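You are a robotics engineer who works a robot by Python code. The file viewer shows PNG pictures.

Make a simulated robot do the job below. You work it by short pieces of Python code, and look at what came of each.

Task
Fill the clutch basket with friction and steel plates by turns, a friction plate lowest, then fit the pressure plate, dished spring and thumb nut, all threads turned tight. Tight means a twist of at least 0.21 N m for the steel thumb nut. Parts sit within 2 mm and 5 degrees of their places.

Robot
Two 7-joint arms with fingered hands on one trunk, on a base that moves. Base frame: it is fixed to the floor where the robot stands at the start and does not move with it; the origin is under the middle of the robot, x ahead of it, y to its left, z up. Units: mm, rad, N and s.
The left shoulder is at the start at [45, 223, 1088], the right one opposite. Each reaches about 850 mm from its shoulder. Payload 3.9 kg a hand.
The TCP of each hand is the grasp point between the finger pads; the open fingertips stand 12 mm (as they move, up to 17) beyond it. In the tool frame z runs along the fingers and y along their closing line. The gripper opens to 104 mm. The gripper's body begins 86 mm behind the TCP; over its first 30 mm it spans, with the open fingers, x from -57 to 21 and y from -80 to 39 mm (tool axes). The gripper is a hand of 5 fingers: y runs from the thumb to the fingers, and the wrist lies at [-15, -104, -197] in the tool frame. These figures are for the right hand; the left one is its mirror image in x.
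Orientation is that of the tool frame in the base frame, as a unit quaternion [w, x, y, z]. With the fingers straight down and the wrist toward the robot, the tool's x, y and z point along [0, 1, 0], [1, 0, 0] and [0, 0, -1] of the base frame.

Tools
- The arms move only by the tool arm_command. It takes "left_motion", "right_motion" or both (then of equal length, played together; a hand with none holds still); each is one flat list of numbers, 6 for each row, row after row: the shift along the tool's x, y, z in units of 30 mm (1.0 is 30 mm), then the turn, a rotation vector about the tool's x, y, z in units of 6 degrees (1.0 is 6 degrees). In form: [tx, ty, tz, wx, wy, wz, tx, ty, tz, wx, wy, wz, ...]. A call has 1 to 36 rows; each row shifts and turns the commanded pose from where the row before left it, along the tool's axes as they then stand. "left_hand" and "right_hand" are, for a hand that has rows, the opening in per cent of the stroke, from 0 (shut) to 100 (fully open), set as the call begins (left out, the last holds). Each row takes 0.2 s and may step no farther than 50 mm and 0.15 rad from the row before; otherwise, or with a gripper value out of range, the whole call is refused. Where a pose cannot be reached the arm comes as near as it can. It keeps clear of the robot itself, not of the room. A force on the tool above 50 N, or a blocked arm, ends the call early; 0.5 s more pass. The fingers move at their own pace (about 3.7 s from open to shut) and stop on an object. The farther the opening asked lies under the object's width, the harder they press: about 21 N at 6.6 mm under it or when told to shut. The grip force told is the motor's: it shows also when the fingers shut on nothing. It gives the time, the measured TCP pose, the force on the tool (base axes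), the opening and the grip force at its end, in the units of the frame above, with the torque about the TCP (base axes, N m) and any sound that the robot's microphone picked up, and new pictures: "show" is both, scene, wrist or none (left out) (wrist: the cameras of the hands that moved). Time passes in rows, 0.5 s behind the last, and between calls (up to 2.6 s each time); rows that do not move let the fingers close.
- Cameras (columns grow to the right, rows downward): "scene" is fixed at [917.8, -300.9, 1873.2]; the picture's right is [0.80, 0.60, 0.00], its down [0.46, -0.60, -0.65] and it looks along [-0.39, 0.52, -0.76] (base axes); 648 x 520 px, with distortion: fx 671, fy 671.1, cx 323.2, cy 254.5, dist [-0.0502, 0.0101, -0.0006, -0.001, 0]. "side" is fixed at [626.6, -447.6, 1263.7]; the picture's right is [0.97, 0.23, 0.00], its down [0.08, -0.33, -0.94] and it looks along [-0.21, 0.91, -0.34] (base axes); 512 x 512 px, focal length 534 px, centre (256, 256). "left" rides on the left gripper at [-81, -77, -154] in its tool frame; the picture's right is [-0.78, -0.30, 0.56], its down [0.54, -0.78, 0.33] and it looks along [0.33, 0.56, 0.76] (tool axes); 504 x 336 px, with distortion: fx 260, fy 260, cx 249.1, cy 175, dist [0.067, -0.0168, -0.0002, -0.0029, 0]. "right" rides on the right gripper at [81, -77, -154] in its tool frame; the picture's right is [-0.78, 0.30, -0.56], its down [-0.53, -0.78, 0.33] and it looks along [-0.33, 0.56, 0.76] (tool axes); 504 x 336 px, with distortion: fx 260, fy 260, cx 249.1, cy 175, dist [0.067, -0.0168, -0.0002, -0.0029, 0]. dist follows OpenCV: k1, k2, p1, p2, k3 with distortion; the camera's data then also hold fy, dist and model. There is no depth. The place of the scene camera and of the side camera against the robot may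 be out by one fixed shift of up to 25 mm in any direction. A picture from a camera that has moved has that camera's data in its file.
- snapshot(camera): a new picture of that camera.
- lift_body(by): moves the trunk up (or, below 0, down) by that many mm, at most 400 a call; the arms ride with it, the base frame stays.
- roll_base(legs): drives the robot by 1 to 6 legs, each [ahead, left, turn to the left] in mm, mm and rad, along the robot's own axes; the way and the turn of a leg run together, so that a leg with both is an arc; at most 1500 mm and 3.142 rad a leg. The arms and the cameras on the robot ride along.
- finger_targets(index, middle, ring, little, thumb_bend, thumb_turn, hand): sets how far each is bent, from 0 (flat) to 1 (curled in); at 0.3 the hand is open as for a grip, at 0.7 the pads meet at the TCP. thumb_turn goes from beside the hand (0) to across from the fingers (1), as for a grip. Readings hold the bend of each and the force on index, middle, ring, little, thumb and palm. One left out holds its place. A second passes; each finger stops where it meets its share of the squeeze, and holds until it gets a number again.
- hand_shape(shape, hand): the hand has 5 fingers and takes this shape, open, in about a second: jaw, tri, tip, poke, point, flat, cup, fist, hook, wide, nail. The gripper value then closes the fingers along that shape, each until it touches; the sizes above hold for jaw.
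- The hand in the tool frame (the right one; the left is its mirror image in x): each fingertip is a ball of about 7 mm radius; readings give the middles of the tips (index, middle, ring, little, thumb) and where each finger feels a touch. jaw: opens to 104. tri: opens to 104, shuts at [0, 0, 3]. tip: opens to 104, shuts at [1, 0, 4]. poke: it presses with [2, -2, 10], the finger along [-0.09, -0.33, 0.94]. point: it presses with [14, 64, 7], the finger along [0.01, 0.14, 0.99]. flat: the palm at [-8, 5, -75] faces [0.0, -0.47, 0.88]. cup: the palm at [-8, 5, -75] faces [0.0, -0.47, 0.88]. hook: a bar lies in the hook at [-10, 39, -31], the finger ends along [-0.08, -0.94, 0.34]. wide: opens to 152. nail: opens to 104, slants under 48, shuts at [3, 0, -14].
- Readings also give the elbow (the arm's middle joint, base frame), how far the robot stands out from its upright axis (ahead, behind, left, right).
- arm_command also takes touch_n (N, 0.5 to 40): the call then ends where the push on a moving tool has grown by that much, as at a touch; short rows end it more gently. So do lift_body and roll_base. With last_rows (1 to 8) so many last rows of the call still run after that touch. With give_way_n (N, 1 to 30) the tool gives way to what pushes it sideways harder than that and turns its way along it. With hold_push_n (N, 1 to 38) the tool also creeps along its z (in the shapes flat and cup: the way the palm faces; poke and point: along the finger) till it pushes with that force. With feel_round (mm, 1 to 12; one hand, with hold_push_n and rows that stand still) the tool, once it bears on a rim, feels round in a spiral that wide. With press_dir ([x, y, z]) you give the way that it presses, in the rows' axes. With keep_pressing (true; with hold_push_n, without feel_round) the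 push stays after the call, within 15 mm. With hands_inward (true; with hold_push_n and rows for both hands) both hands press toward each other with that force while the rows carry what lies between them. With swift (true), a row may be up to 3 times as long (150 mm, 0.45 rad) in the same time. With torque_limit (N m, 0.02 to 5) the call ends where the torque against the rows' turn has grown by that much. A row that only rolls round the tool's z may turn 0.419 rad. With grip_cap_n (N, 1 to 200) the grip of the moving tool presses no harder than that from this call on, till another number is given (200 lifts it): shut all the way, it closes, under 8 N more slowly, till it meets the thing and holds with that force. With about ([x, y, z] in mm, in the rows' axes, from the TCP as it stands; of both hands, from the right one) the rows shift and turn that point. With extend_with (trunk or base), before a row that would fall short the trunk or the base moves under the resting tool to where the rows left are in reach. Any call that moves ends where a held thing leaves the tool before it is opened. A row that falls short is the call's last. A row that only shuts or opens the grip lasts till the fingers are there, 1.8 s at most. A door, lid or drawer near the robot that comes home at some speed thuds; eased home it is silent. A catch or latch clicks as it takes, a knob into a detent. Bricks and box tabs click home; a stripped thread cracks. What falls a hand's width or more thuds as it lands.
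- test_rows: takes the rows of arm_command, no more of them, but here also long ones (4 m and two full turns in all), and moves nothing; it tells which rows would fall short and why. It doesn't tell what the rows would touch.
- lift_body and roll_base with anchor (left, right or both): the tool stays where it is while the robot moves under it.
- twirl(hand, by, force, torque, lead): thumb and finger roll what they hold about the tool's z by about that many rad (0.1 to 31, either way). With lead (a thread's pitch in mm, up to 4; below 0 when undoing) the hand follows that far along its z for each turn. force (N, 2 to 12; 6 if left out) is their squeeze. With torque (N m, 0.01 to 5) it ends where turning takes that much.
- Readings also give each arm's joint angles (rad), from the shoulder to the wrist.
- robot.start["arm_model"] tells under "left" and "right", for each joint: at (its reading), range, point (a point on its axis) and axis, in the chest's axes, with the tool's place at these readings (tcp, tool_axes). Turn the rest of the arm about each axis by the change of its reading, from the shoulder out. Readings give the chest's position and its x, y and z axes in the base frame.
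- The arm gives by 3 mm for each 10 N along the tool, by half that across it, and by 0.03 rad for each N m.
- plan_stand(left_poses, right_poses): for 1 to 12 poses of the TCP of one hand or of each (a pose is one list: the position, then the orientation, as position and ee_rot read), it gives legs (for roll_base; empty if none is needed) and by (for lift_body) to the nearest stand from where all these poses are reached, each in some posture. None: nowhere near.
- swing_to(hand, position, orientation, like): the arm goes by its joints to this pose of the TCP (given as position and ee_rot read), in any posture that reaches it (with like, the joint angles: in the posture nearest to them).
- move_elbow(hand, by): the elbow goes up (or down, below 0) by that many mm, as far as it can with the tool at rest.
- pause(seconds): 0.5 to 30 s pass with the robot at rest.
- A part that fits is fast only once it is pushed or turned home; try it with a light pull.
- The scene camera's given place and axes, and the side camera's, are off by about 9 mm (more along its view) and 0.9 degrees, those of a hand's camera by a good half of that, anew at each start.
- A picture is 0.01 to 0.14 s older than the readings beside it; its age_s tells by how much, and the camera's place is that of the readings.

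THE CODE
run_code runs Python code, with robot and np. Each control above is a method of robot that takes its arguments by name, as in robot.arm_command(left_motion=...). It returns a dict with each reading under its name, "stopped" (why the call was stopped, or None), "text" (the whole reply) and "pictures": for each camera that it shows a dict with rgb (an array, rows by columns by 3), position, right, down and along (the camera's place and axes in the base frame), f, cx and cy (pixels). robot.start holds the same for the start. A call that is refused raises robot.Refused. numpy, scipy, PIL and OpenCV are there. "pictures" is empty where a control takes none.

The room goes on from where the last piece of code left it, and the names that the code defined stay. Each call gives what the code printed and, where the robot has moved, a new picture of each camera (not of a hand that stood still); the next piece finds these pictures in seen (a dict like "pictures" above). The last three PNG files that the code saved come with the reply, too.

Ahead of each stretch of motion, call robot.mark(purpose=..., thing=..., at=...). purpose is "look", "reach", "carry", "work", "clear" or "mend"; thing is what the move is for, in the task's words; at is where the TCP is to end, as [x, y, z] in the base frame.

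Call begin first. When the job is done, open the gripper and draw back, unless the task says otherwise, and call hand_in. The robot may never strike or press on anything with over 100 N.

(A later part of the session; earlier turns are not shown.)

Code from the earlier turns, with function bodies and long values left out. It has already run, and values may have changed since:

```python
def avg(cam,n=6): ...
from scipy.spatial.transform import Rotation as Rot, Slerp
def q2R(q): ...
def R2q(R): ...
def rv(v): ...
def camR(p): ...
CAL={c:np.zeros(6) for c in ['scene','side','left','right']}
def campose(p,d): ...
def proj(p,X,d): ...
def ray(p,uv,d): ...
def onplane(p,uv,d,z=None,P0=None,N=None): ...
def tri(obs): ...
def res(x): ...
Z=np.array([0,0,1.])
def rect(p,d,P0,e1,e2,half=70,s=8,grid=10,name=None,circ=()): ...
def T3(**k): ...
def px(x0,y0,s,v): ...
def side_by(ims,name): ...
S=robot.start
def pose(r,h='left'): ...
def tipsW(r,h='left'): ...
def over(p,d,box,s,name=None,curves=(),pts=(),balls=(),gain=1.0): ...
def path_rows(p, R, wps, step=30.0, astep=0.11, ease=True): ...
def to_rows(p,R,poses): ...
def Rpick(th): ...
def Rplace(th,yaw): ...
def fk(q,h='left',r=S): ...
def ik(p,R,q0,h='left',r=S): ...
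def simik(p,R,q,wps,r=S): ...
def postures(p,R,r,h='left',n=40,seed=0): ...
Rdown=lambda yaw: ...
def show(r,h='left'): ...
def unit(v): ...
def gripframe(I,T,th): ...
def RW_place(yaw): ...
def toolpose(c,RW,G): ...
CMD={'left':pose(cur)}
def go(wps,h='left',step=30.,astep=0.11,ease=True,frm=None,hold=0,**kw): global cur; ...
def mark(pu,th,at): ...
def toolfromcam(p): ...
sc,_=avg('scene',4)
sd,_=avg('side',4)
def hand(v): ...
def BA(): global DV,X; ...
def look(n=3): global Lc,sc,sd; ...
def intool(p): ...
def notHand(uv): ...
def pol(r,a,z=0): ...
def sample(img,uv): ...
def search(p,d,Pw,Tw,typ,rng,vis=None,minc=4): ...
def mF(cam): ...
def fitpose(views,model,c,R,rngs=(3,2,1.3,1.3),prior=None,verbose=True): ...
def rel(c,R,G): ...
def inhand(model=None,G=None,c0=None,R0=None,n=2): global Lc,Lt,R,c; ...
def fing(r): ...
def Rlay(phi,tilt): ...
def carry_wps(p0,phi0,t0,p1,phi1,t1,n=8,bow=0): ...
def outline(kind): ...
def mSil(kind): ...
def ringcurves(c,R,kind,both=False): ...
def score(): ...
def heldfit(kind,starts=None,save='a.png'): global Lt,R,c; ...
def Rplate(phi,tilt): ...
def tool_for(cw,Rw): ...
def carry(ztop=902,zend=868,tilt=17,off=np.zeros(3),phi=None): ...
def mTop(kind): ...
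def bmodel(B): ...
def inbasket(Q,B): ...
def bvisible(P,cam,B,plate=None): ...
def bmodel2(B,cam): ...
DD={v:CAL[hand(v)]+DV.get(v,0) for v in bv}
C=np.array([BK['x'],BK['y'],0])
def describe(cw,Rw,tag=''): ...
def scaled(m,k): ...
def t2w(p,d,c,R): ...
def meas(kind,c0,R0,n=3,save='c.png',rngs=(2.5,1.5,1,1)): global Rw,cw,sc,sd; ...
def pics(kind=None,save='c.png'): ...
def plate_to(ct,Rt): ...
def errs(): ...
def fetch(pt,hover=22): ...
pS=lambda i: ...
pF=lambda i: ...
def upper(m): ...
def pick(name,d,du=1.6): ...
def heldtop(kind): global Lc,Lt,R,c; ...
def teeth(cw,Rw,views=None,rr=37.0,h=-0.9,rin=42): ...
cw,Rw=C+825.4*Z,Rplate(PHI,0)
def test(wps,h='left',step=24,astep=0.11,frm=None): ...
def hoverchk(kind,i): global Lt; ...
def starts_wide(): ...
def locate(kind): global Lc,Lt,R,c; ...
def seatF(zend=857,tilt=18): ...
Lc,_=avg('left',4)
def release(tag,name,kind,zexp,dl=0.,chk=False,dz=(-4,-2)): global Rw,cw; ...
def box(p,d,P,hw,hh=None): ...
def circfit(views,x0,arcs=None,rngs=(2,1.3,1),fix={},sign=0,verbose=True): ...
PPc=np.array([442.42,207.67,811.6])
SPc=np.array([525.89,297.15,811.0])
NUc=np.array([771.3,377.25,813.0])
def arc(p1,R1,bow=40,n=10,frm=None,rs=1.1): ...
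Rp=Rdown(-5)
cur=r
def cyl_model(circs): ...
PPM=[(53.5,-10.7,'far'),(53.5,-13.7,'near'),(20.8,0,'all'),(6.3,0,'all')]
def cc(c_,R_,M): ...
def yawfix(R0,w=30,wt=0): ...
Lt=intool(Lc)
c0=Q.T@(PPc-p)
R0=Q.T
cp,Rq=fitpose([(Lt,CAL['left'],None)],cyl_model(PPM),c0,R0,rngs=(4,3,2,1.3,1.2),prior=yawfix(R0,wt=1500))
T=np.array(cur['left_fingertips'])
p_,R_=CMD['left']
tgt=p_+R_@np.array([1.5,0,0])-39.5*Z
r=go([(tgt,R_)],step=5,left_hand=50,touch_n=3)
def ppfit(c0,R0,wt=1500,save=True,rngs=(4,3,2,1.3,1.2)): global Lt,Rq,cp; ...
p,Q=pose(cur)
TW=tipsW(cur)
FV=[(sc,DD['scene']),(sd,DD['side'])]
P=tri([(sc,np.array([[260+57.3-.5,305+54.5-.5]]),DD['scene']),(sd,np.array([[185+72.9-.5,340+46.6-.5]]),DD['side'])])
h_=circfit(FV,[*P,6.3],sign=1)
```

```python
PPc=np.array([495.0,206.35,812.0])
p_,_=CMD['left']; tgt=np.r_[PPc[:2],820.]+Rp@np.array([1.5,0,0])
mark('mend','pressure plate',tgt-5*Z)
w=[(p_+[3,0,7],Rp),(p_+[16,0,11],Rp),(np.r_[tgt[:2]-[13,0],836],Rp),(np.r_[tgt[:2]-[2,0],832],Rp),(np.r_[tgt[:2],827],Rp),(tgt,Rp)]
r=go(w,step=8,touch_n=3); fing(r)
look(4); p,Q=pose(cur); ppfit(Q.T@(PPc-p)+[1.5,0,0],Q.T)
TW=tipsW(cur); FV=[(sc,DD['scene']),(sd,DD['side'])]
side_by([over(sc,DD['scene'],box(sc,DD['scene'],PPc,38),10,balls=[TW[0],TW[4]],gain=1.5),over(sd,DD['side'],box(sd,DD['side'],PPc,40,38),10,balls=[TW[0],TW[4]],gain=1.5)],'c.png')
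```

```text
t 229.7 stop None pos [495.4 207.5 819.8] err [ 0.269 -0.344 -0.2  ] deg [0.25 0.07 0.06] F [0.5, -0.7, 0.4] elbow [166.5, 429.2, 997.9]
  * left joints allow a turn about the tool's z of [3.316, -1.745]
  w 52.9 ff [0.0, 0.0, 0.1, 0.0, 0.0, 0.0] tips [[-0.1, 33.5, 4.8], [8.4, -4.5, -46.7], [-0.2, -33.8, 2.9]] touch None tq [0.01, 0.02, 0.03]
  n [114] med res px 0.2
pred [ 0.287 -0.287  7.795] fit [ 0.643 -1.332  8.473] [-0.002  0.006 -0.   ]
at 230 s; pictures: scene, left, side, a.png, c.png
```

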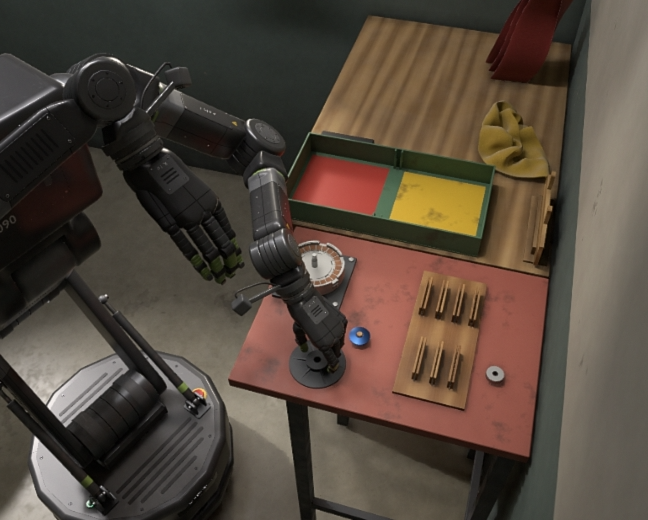

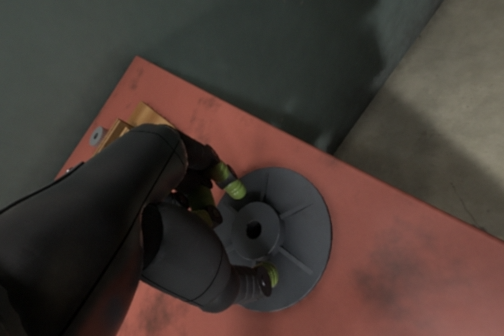

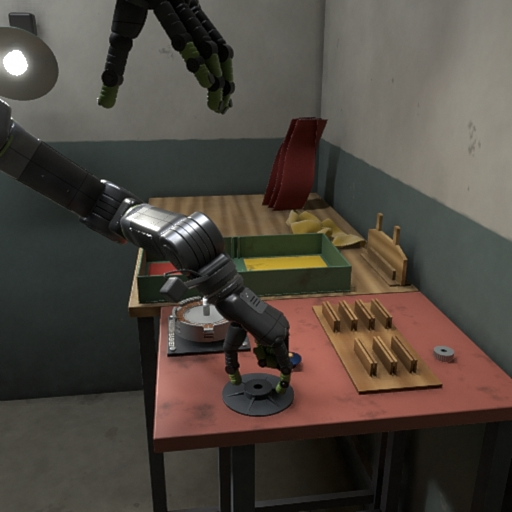

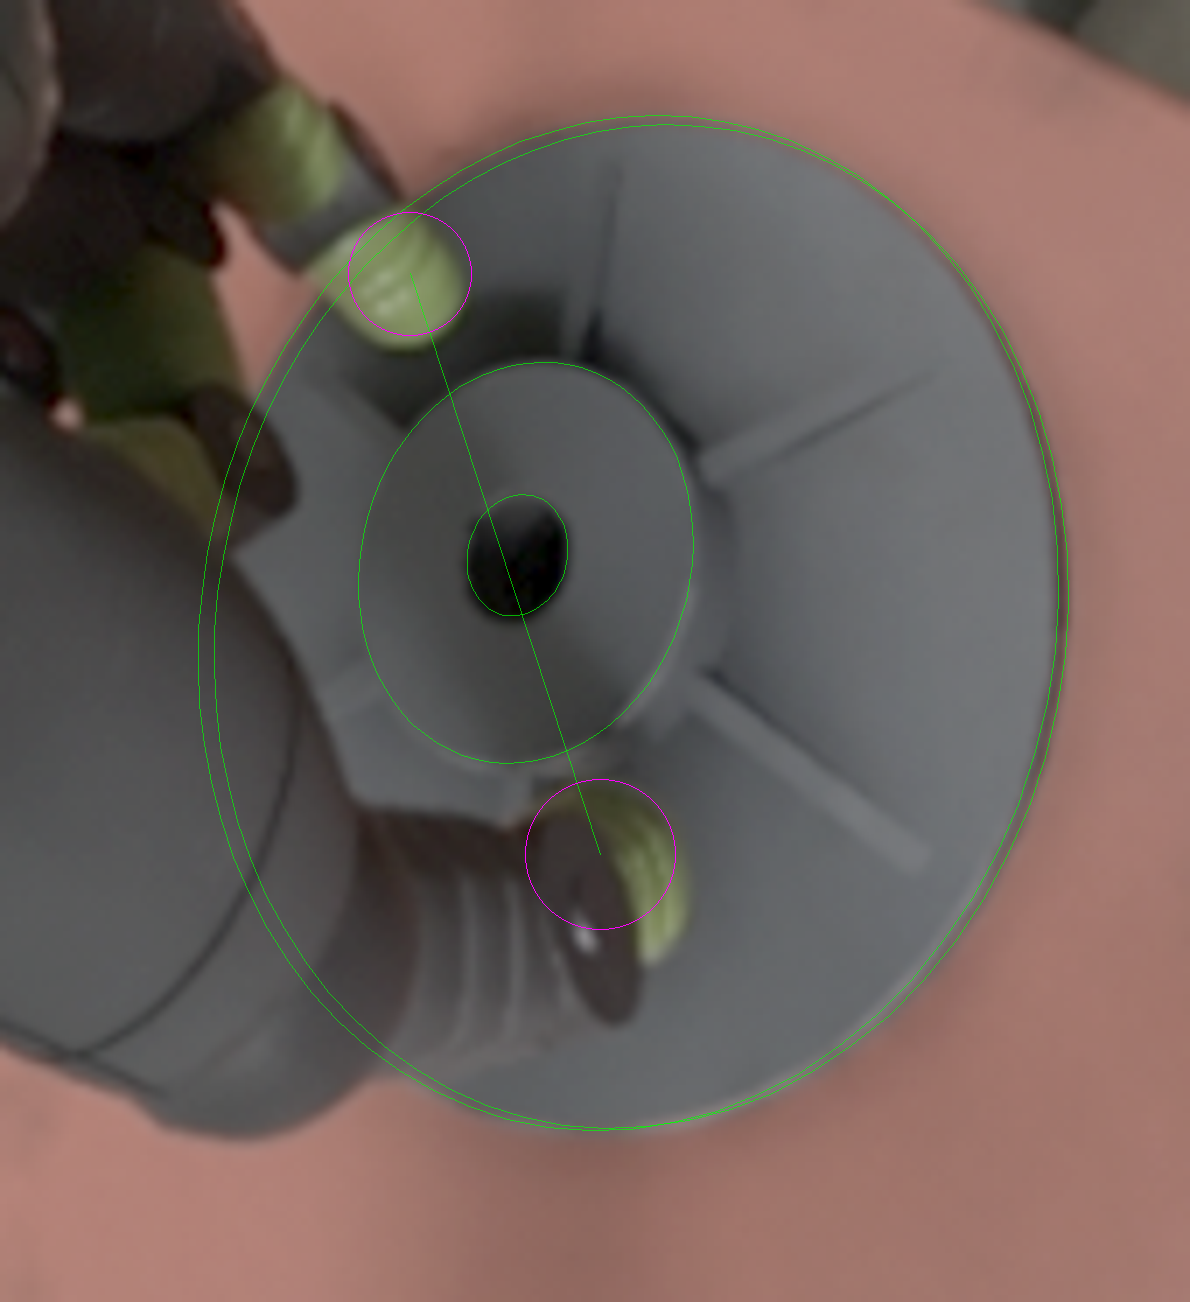

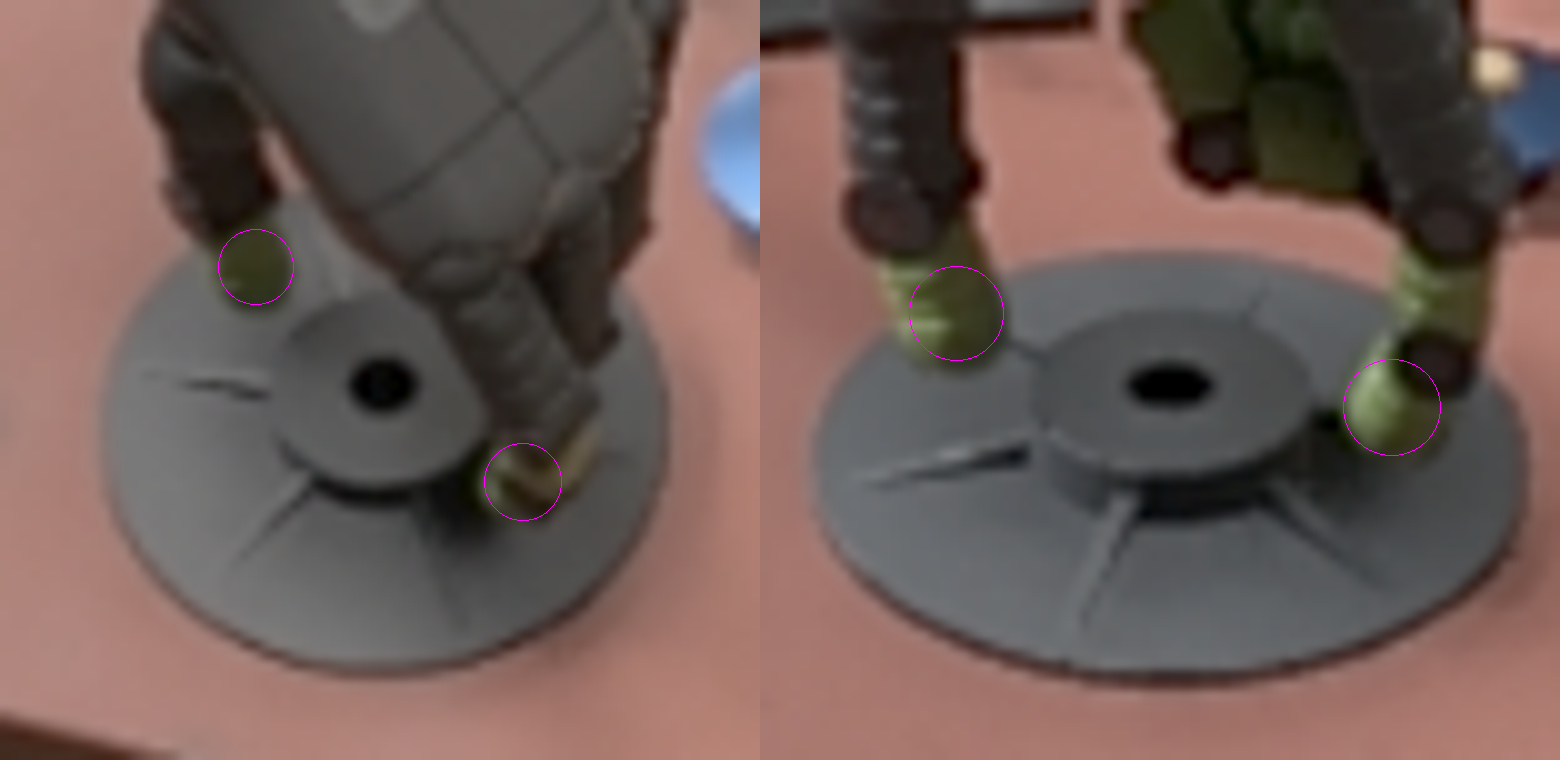

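```python
p_,_=CMD['left']; mark('reach','pressure plate',p_-6*Z)
r=go([(p_+Rp@np.array([0.5,-1.0,0])-3*Z,Rp),(p_+Rp@np.array([0.5,-1.0,0])-7.5*Z,Rp)],step=2,touch_n=2,ease=False); fing(r)
r=go([CMD['left']],hold=6,left_hand=0,grip_cap_n=12); fing(r); print(r['left_finger_force'])
look(4); p,Q=pose(cur); ppfit(Q.T@(PPc-p)+[1.5,0,0],Q.T)
TW=tipsW(cur)
side_by([over(sc,DD['scene'],box(sc,DD['scene'],PPc,38),10,gain=1.5),over(sd,DD['side'],box(sd,DD['side'],PPc,40,38),10,gain=1.5)],'c.png')
```

```text
t 231.2 stop stopped in row 4 (left hand): the force on the tool changed by as much as was asked; the commanded pose now lies on the row's line, as far along as the tool got pos [494.3 207.5 815.8] err [ 0.122 -0.93   3.3  ] deg [ 0.16 -0.01  0.06] F [0.1, -0.6, 1.1] elbow [165.6, 427.6, 995.8]
  * left_touch [[-2.9, 36.0, 12.5], None, None, None, None]
  * left joints allow a turn about the tool's z of [3.316, -1.92]
  * stopped in row 4 (left hand) the force on the tool changed by as much as was asked; the commanded pose now lies on the row's line, as far along as the tool got
  w 52.2 ff [1.3, 0.0, 0.0, 0.0, 0.1, 0.0] tips [[-0.1, 33.5, 4.8], [8.4, -4.5, -46.7], [-0.2, -33.8, 2.9]] touch [[-2.9, 36.0, 12.5], None, None, None, None] tq [0.01, -0.05, 0.01]
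t 233.9 stop None pos [494.  207.8 815.8] err [-0.3  0.3  0. ] deg [0.08 0.08 0.  ] F [0.36, -0.29, 1.38] elbow [165.6, 427.6, 995.8]
  * left_touch [[0.1, 19.1, 4.3], None, None, None, [-0.2, -20.0, 3.1]]
  * left joints allow a turn about the tool's z of [3.316, -1.92]
  w 32.7 ff [12.6, 0.1, 0.1, 0.0, 11.5, 0.0] tips [[1.3, 21.5, 4.3], [9.3, -2.4, -58.7], [0.4, -26.2, 2.8]] touch [[0.1, 19.1, 4.3], None, None, None, [-0.2, -20.0, 3.1]] tq [-0.04, 0.0, -0.01]
12.2
  n [110] med res px 0.21
pred [0.126 1.127 3.792] fit [ 0.068 -1.548  3.354] [-0.012  0.006 -0.001]
at 234 s; pictures: scene, left, side, a.png, c.png
```

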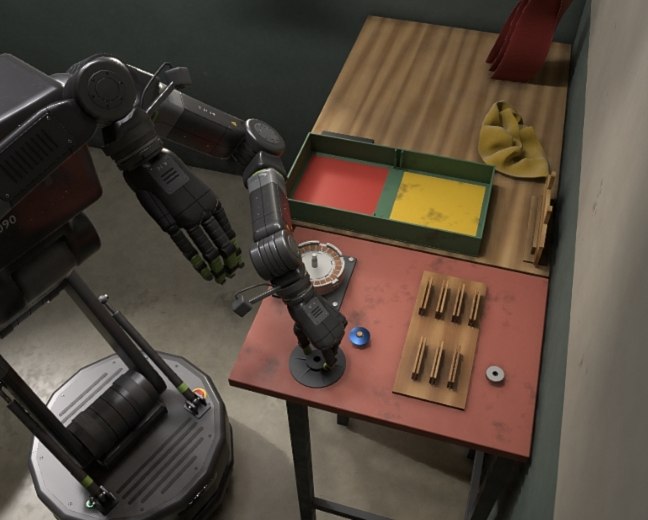

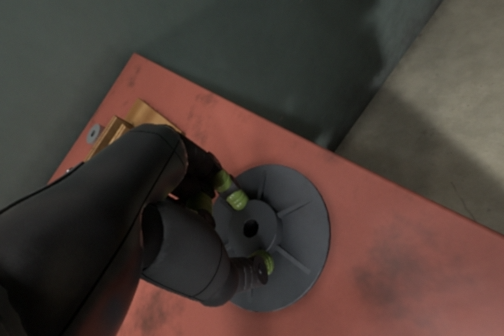

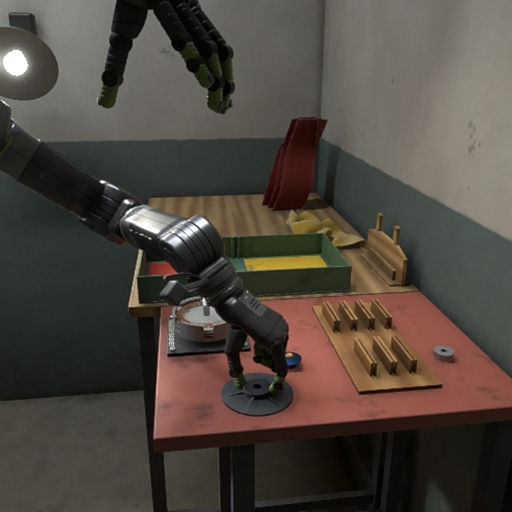

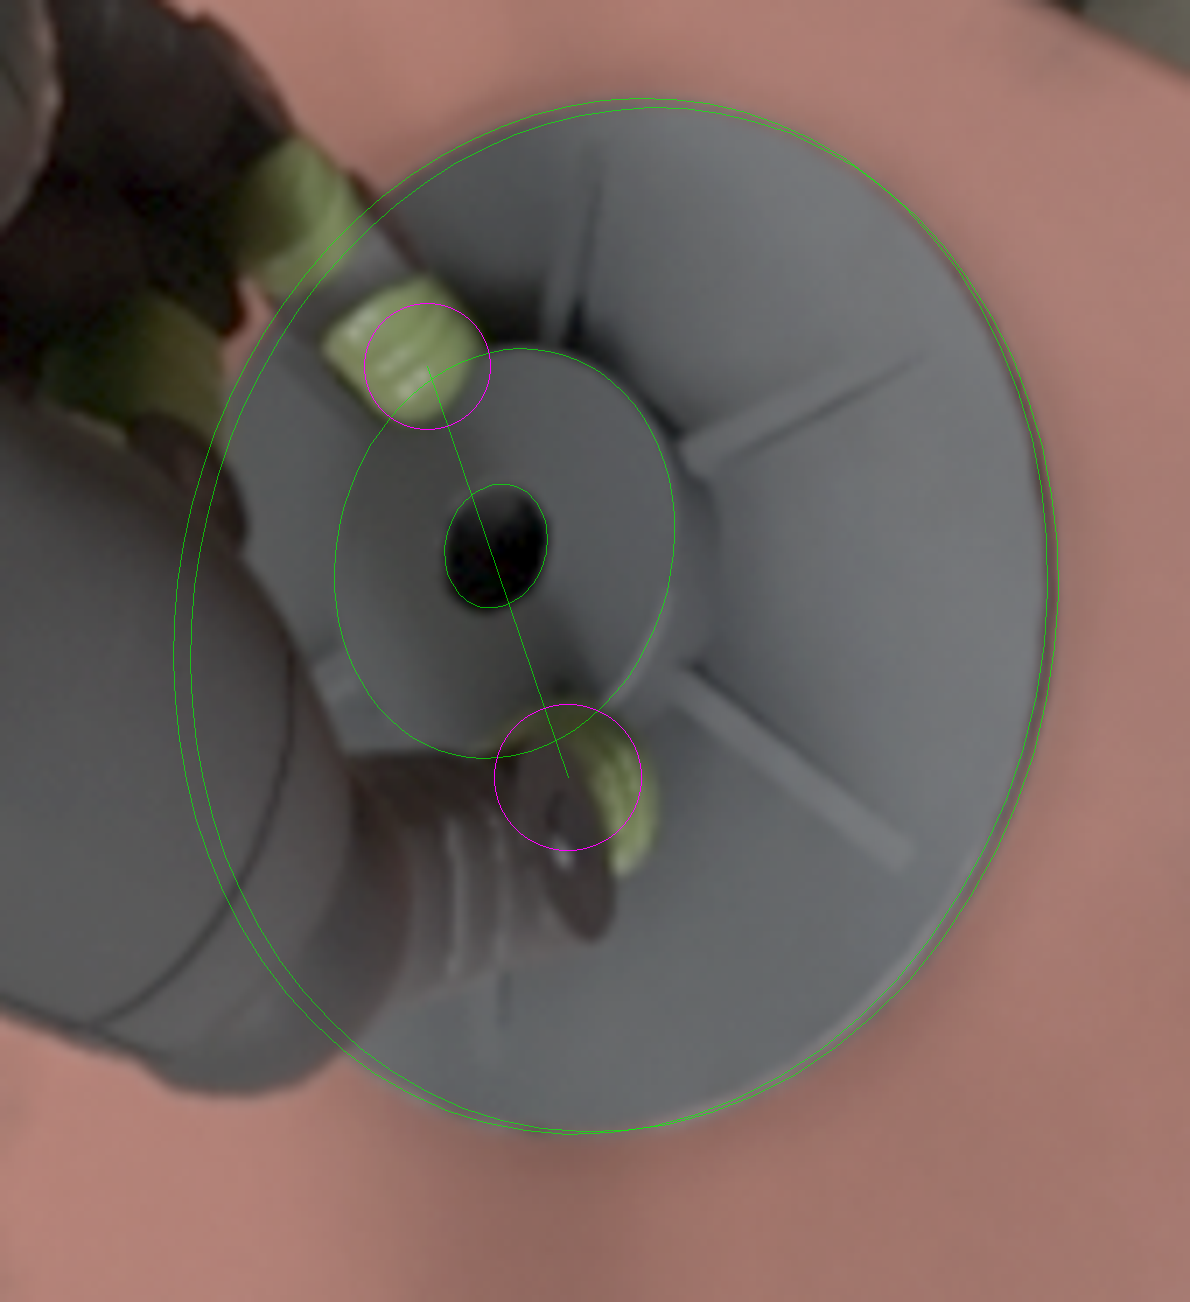

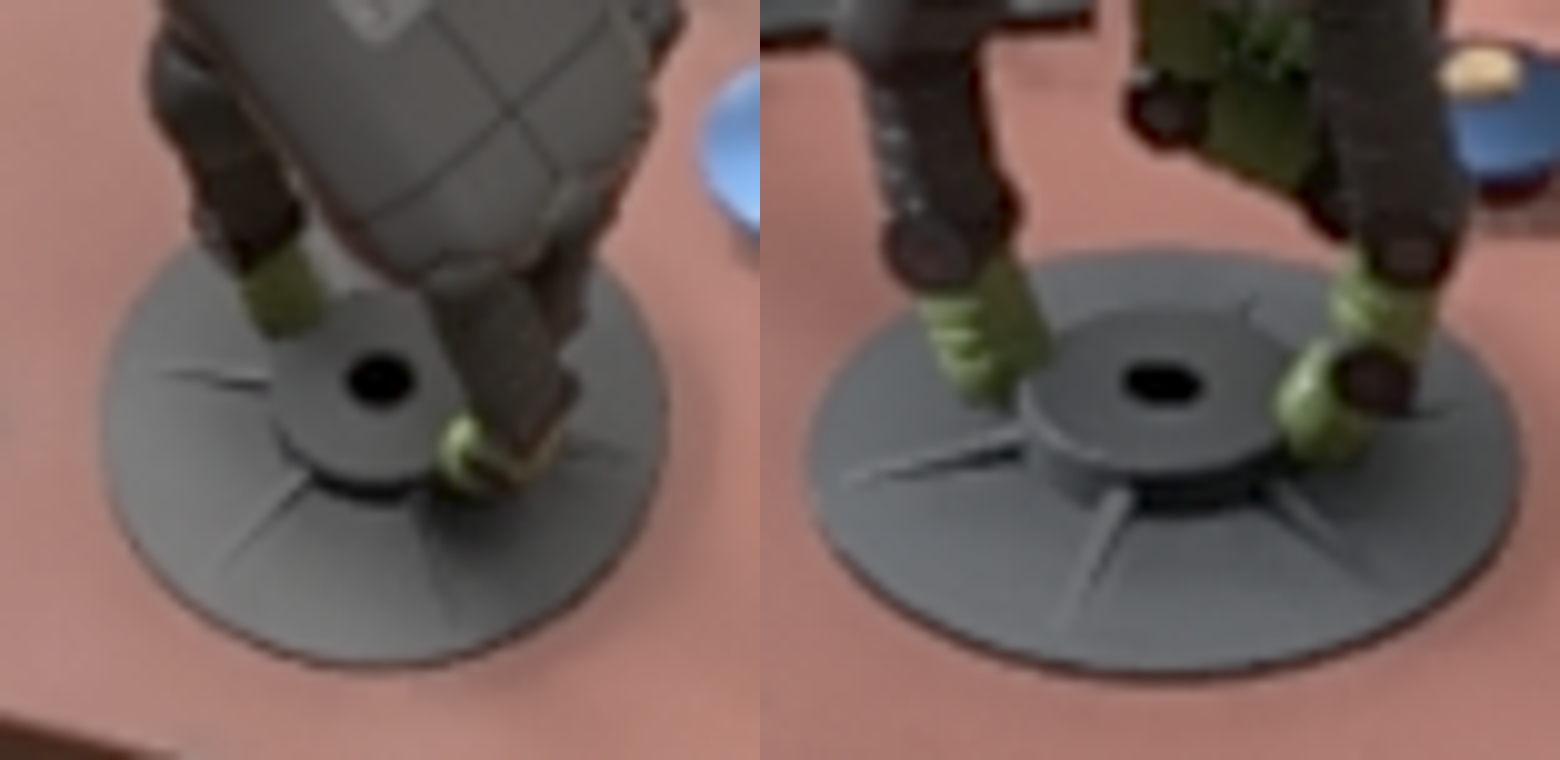

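```python
p_,_=CMD['left']; mark('carry','pressure plate',C+857*Z)
r=go([(p_+9*Z,Rp)],step=4,hold=2); fing(r); print(r['left_finger_force'])
look(4); p,Q=pose(cur); ppfit(cp,Q.T,wt=0)
side_by([over(sc,DD['scene'],box(sc,DD['scene'],PPc+5*Z,38),10,gain=1.5),over(sd,DD['side'],box(sd,DD['side'],PPc+5*Z,40,38),10,gain=1.5)],'c.png')
```

```text
t 235.4 stop None pos [495.  208.6 825.7] err [0.7 1.1 0.9] deg [0.25 0.07 0.06] F [0.03, -0.32, -1.31] elbow [165.6, 432.0, 997.0]
  * left_touch [[0.1, 17.8, 4.2], None, None, None, [1.4, -20.6, 3.2]]
  * left joints allow a turn about the tool's z of [3.316, -1.222]
  w 32.6 ff [11.6, 0.0, 0.0, 0.0, 11.3, 0.0] tips [[1.3, 21.5, 4.3], [9.3, -2.4, -58.7], [0.4, -26.2, 2.8]] touch [[0.1, 17.8, 4.2], None, None, None, [1.4, -20.6, 3.2]] tq [-0.02, -0.03, -0.05]
12.1
  n [106] med res px 0.28
pred [ 0.068 -1.548  3.354] fit [ 0.369 -1.33   4.417] [-1.116  2.471  0.021]
at 235 s; pictures: scene, left, side, a.png, c.png
```

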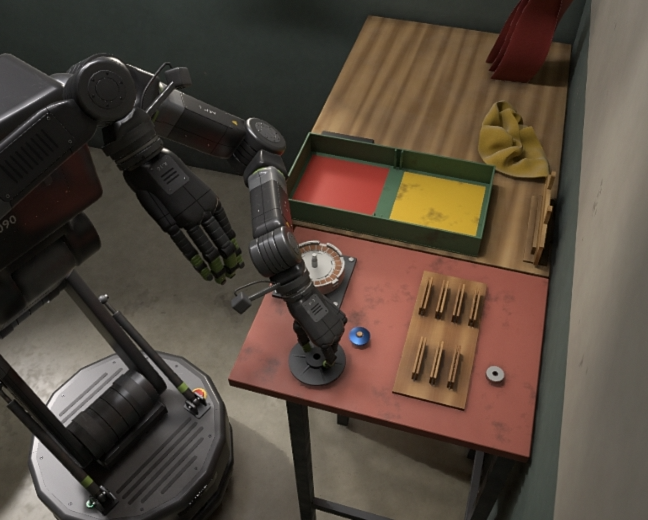

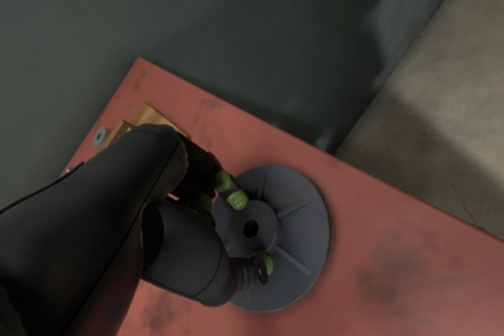

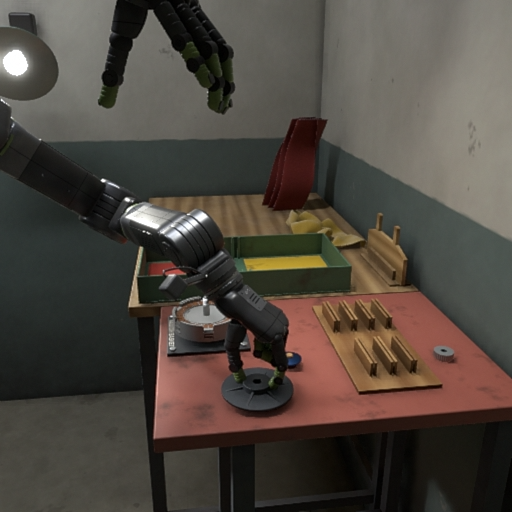

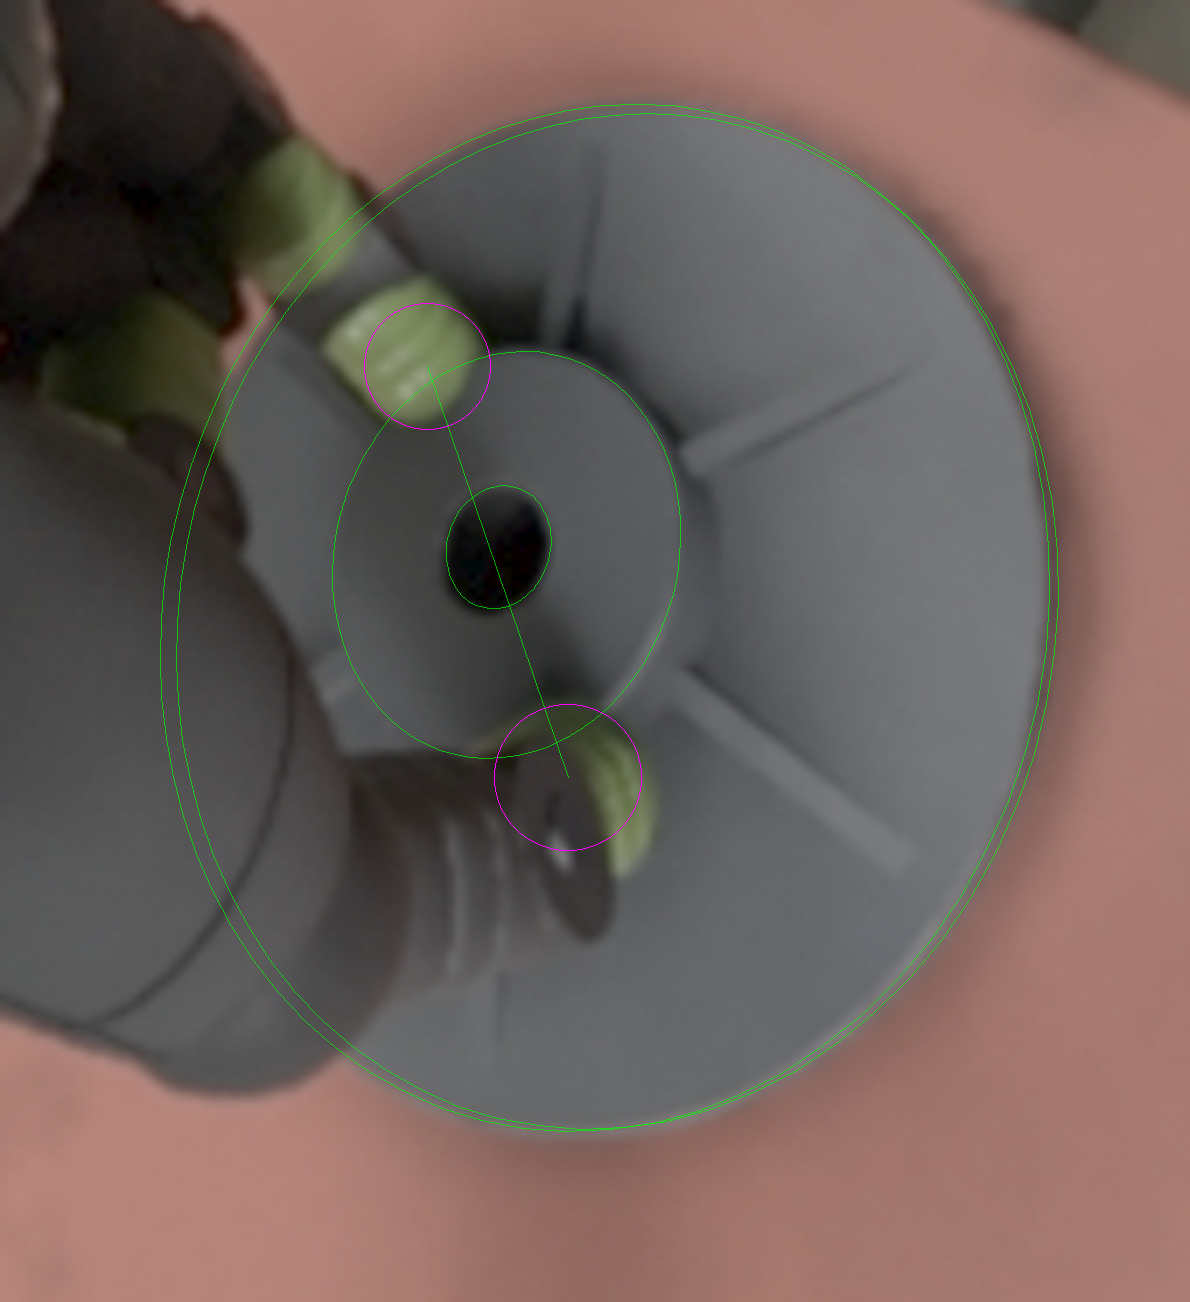

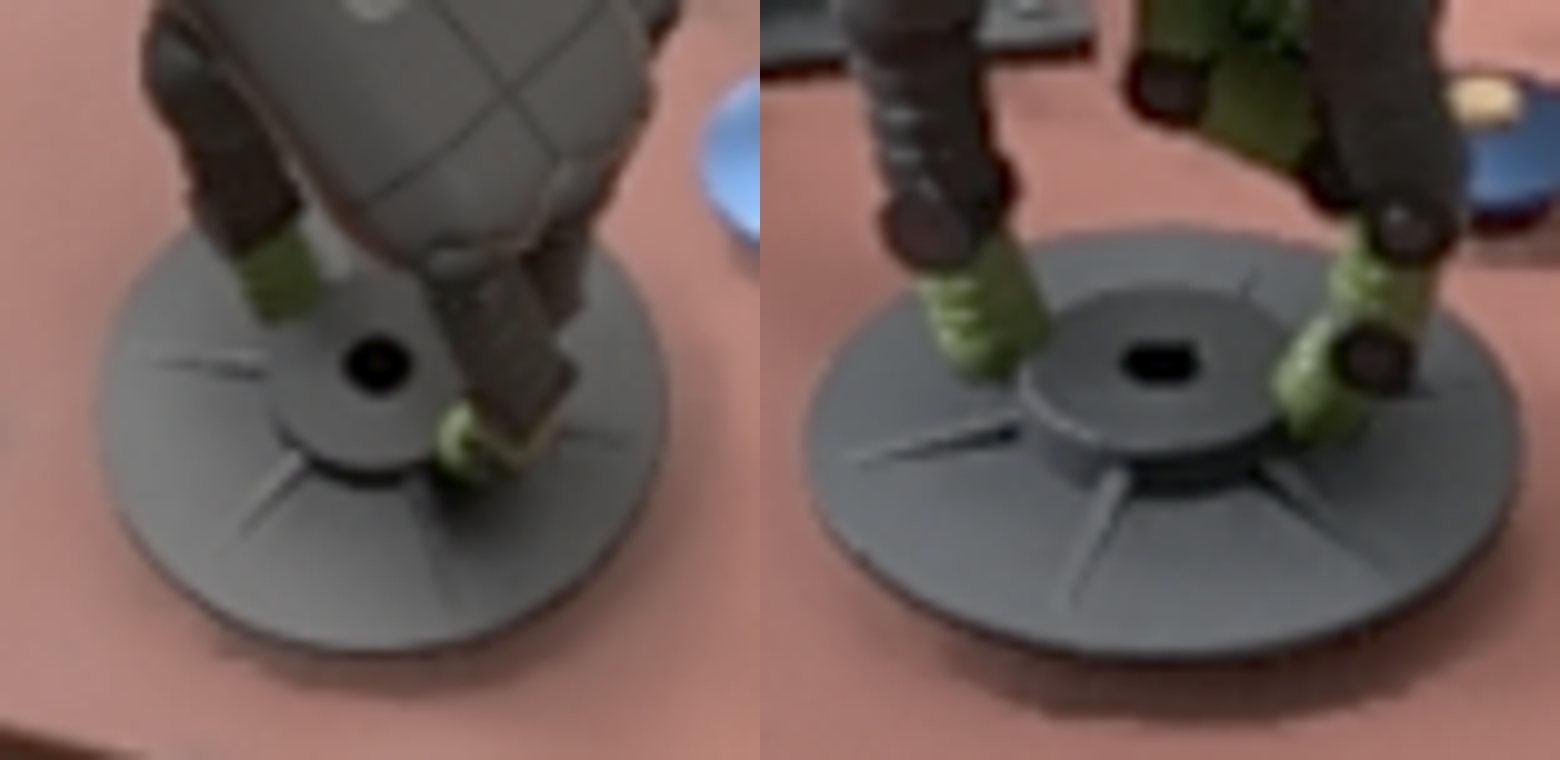

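```python
def gos(poses,h='left',**kw):
    global cur
    p,R_=CMD[h]; r=robot.arm_command(**{h+'_motion':to_rows(p,R_,poses)},**kw); cur=r; CMD[h]=(np.array(poses[-1][0],float),poses[-1][1]); a,b=pose(r,h)
    print('t',r['clock'],'stop',r['stopped'],'pos',a,'err',a-CMD[h][0],'deg',np.degrees(Rot.from_matrix(b@CMD[h][1].T).as_rotvec()).round(2),'F',r.get(h+'_mean force',r[h+'_wrist_force']),'elbow',r[h+'_elbow'])
    for k in r:
        if k not in S and 'mean' not in k and 'touch' not in k: print('  *',k,r[k])
    if r['stopped']: CMD[h]=(a,b)
    return r
def bez(p1,R1,up0,up1,n,frm=None,side=0.):
    p0,R0=frm if frm is not None else CMD['left']; sl=Slerp([0,1],Rot.from_matrix([R0,R1]))
    a=p0+up0*Z+side*(p1-p0)*[1,1,0]; b=p1+up1*Z-side*(p1-p0)*[1,1,0]; t=np.linspace(0,1,400)[:,None]
    B=(1-t)**3*p0+3*(1-t)**2*t*a+3*(1-t)*t*t*b+t**3*p1; L=np.r_[0,np.cumsum(np.linalg.norm(np.diff(B,axis=0),axis=1))]; out=[]
    for s in np.arange(1,n+1)/n:
        h=s*s*(3-2*s); out.append((np.array([np.interp(h*L[-1],L,B[:,k]) for k in range(3)]),sl(min(h,1)).as_matrix()))
    return out
R1=Rdown(5); tgt=C+897.5*Z-R1@np.array([cp[0]-1.2,cp[1],0])
w=bez(tgt,R1,70,22,20,side=0.1)
for p,Q in w[3::2]: print(p.round(),np.linalg.norm((p-C)[:2]).round())
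r=gos(w); fing(r)
look(4); p,Q=pose(cur); ppfit(cp,Q.T,wt=0)
def ppw(c0,R0=np.eye(3),M=PPM,hw=40):
    global cw,Rw
    cw,Rw=fitpose([(sc,DD['scene'],None),(sd,DD['side'],None)],cyl_model(M),c0,R0,rngs=(3,2,1.3,1,1),prior=yawfix(np.eye(3)))
    print('world',(cw-C).round(2),'tilt',np.degrees(Rot.from_matrix(Rw).as_rotvec()).round(2))
    st=[C+pol(5,np.arange(0,361,20.),872.5)]
    side_by([over(sc,DD['scene'],box(sc,DD['scene'],cw-12*Z,hw),400/hw,curves=cc(cw,Rw,M)+st,gain=1.3),over(sd,DD['side'],box(sd,DD['side'],cw-12*Z,hw),400/hw,curves=cc(cw,Rw,M)+st,gain=1.3)],'c.png')
ppw(p+Q@cp); print('hole bottom',(cw-14*Rw[:,2]-C).round(2))
```

```text
[487. 216. 846.] 192.0
[475. 231. 864.] 173.0
[458. 252. 880.] 146.0
[438. 277. 892.] 114.0
[417. 303. 901.] 80.0
[397. 328. 905.] 49.0
[381. 348. 905.] 23.0
[370. 361. 901.] 6.0
[366. 365. 898.] 2.0
t 239.8 stop None pos [365.8 365.7 897.7] err [-0.496  0.343  0.2  ] deg [ 0.01 -0.16 -0.46] F [-0.5, -0.5, -1.9] elbow [36.3, 545.6, 1191.2]
  * left joints allow a turn about the tool's z of [0.349, -1.047]
  w 32.8 ff [11.5, 0.0, 0.1, 0.0, 11.4, 0.1] tips [[1.3, 21.5, 4.3], [9.3, -2.4, -58.7], [0.4, -26.2, 2.8]] touch [[-0.2, 18.3, 3.7], None, None, None, [0.9, -21.6, 3.1]] tq [0.0, -0.01, -0.02]
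  n [104] med res px 0.21
pred [ 0.369 -1.33   4.417] fit [ 0.385 -1.672  4.06 ] [-2.204  2.575 -0.007]
  n [128, 127] med res px 0.21
world [ -0.82   1.62 892.56] tilt [ 1.55 -0.56 -0.11]
hole bottom [ -0.68   2.   878.56]
at 240 s; pictures: scene, left, side, a.png, c.png
```

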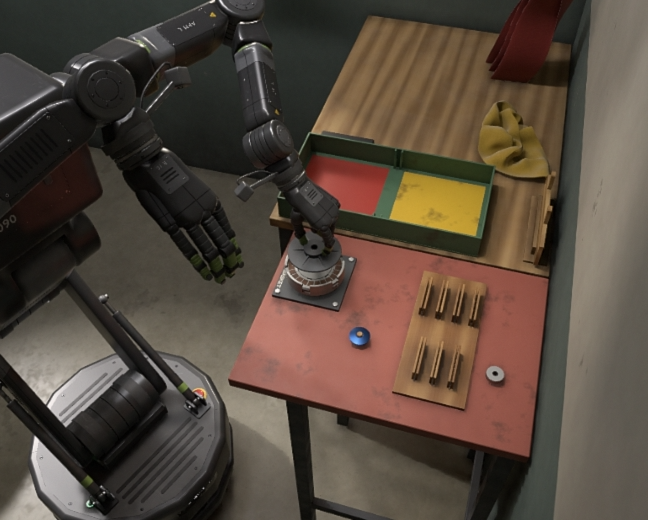

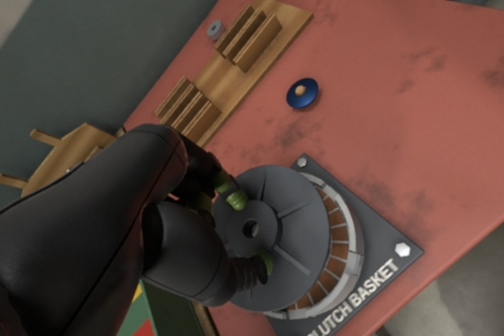

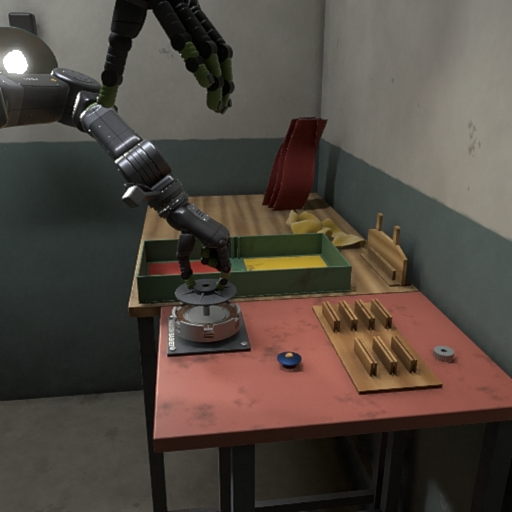

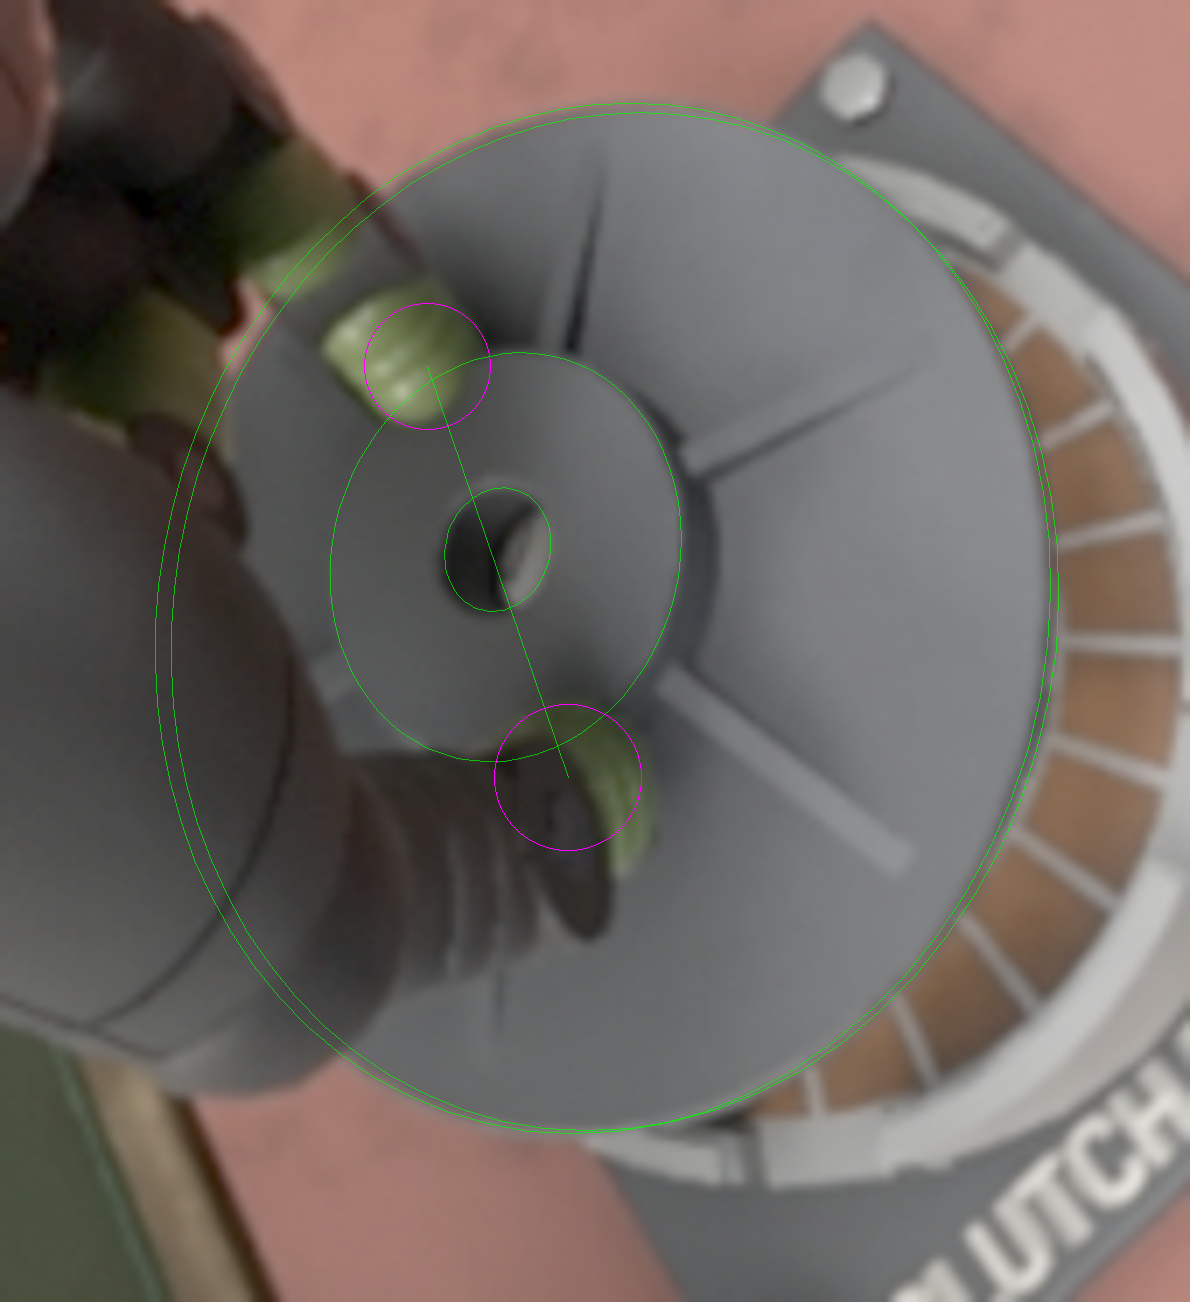

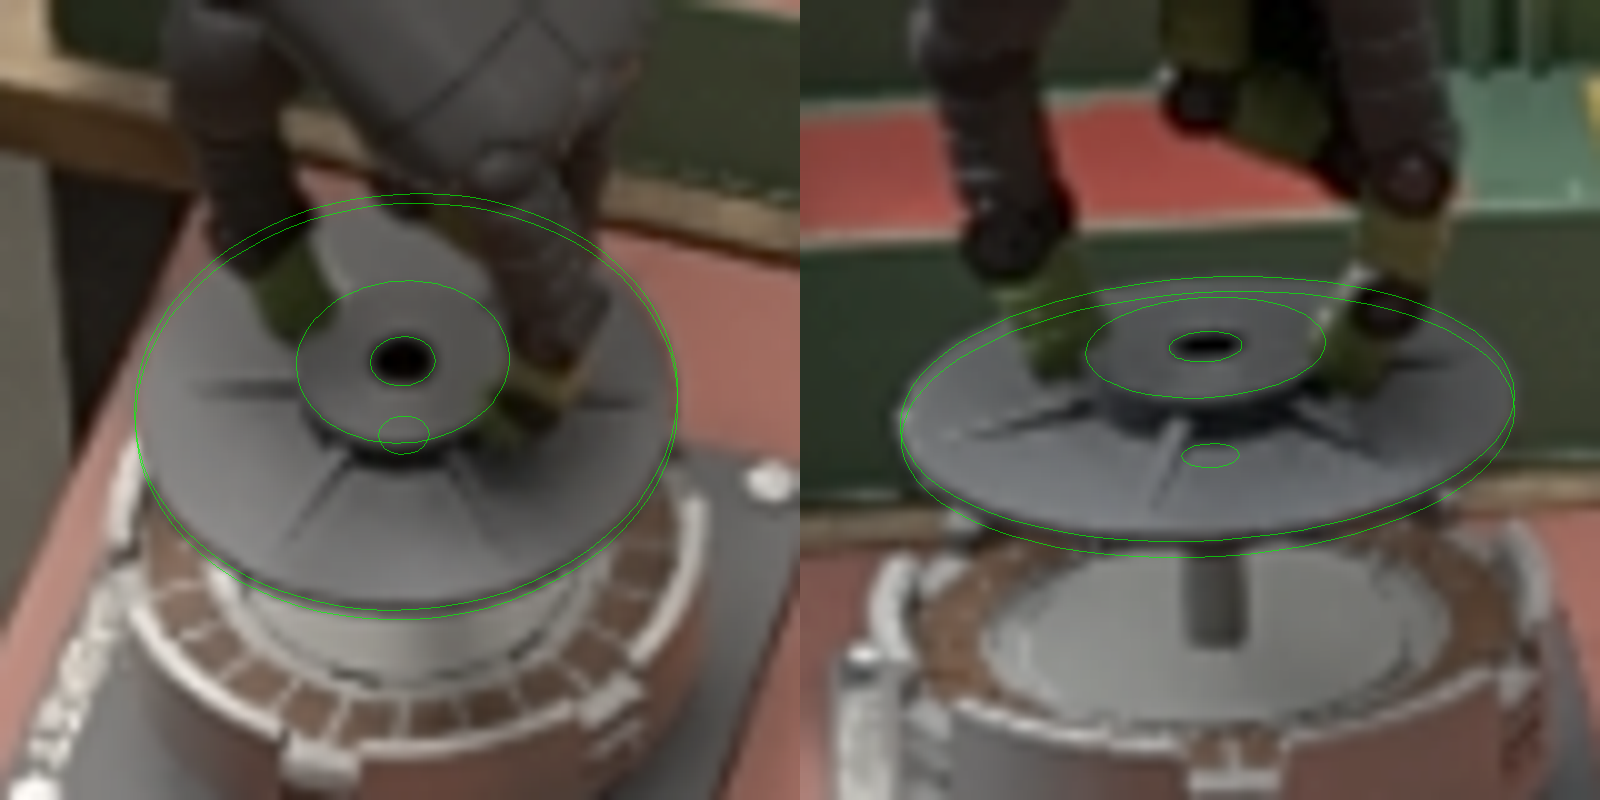

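```python
PPM=[(53.4,-10.0,'far'),(53.4,-14,'near'),(53.4,-10,'near'),(20.8,0,'all'),(6.3,0,'all')]
ppw(cw,Rw)
def lev(Rw):
    ax=np.cross(Rw[:,2],Z); return rv(ax)@Rw
w1=plate_to(C+890*Z,lev(Rw)); w2=plate_to(C+887.6*Z,lev(Rw))
r=go([w1,w2],step=2,astep=0.02,touch_n=2.5); fing(r)
sc,_=avg('scene',4); sd,_=avg('side',4); ppw(C+887.6*Z); print('hole bottom',(cw-14*Rw[:,2]-C).round(2))
```

```text
n [128, 126] med res px 0.19
world [ -0.8    1.68 892.52] tilt [ 1.58 -0.54 -0.1 ]
t 241.3 stop None pos [368.1 364.3 893.1] err [0.954 0.485 0.517] deg [-0.07 -0.13 -0.38] F [0.2, 0.2, -1.4] elbow [36.6, 550.1, 1188.3]
  * left_touch [[0.3, 17.9, 3.6], None, None, None, [0.3, -20.9, 3.1]]
  * left joints allow a turn about the tool's z of [0.349, -2.094]
  w 32.8 ff [11.5, 0.0, 0.0, 0.0, 11.3, 0.0] tips [[1.3, 21.5, 4.3], [9.3, -2.4, -58.7], [0.4, -26.2, 2.8]] touch [[0.3, 17.9, 3.6], None, None, None, [0.3, -20.9, 3.1]] tq [0.03, 0.03, -0.02]
  n [134, 120] med res px 0.2
world [  0.84  -0.3  887.98] tilt [-0.4  -0.1  -0.23]
hole bottom [  0.87  -0.4  873.98]
at 241 s; pictures: scene, left, side, c.png
```

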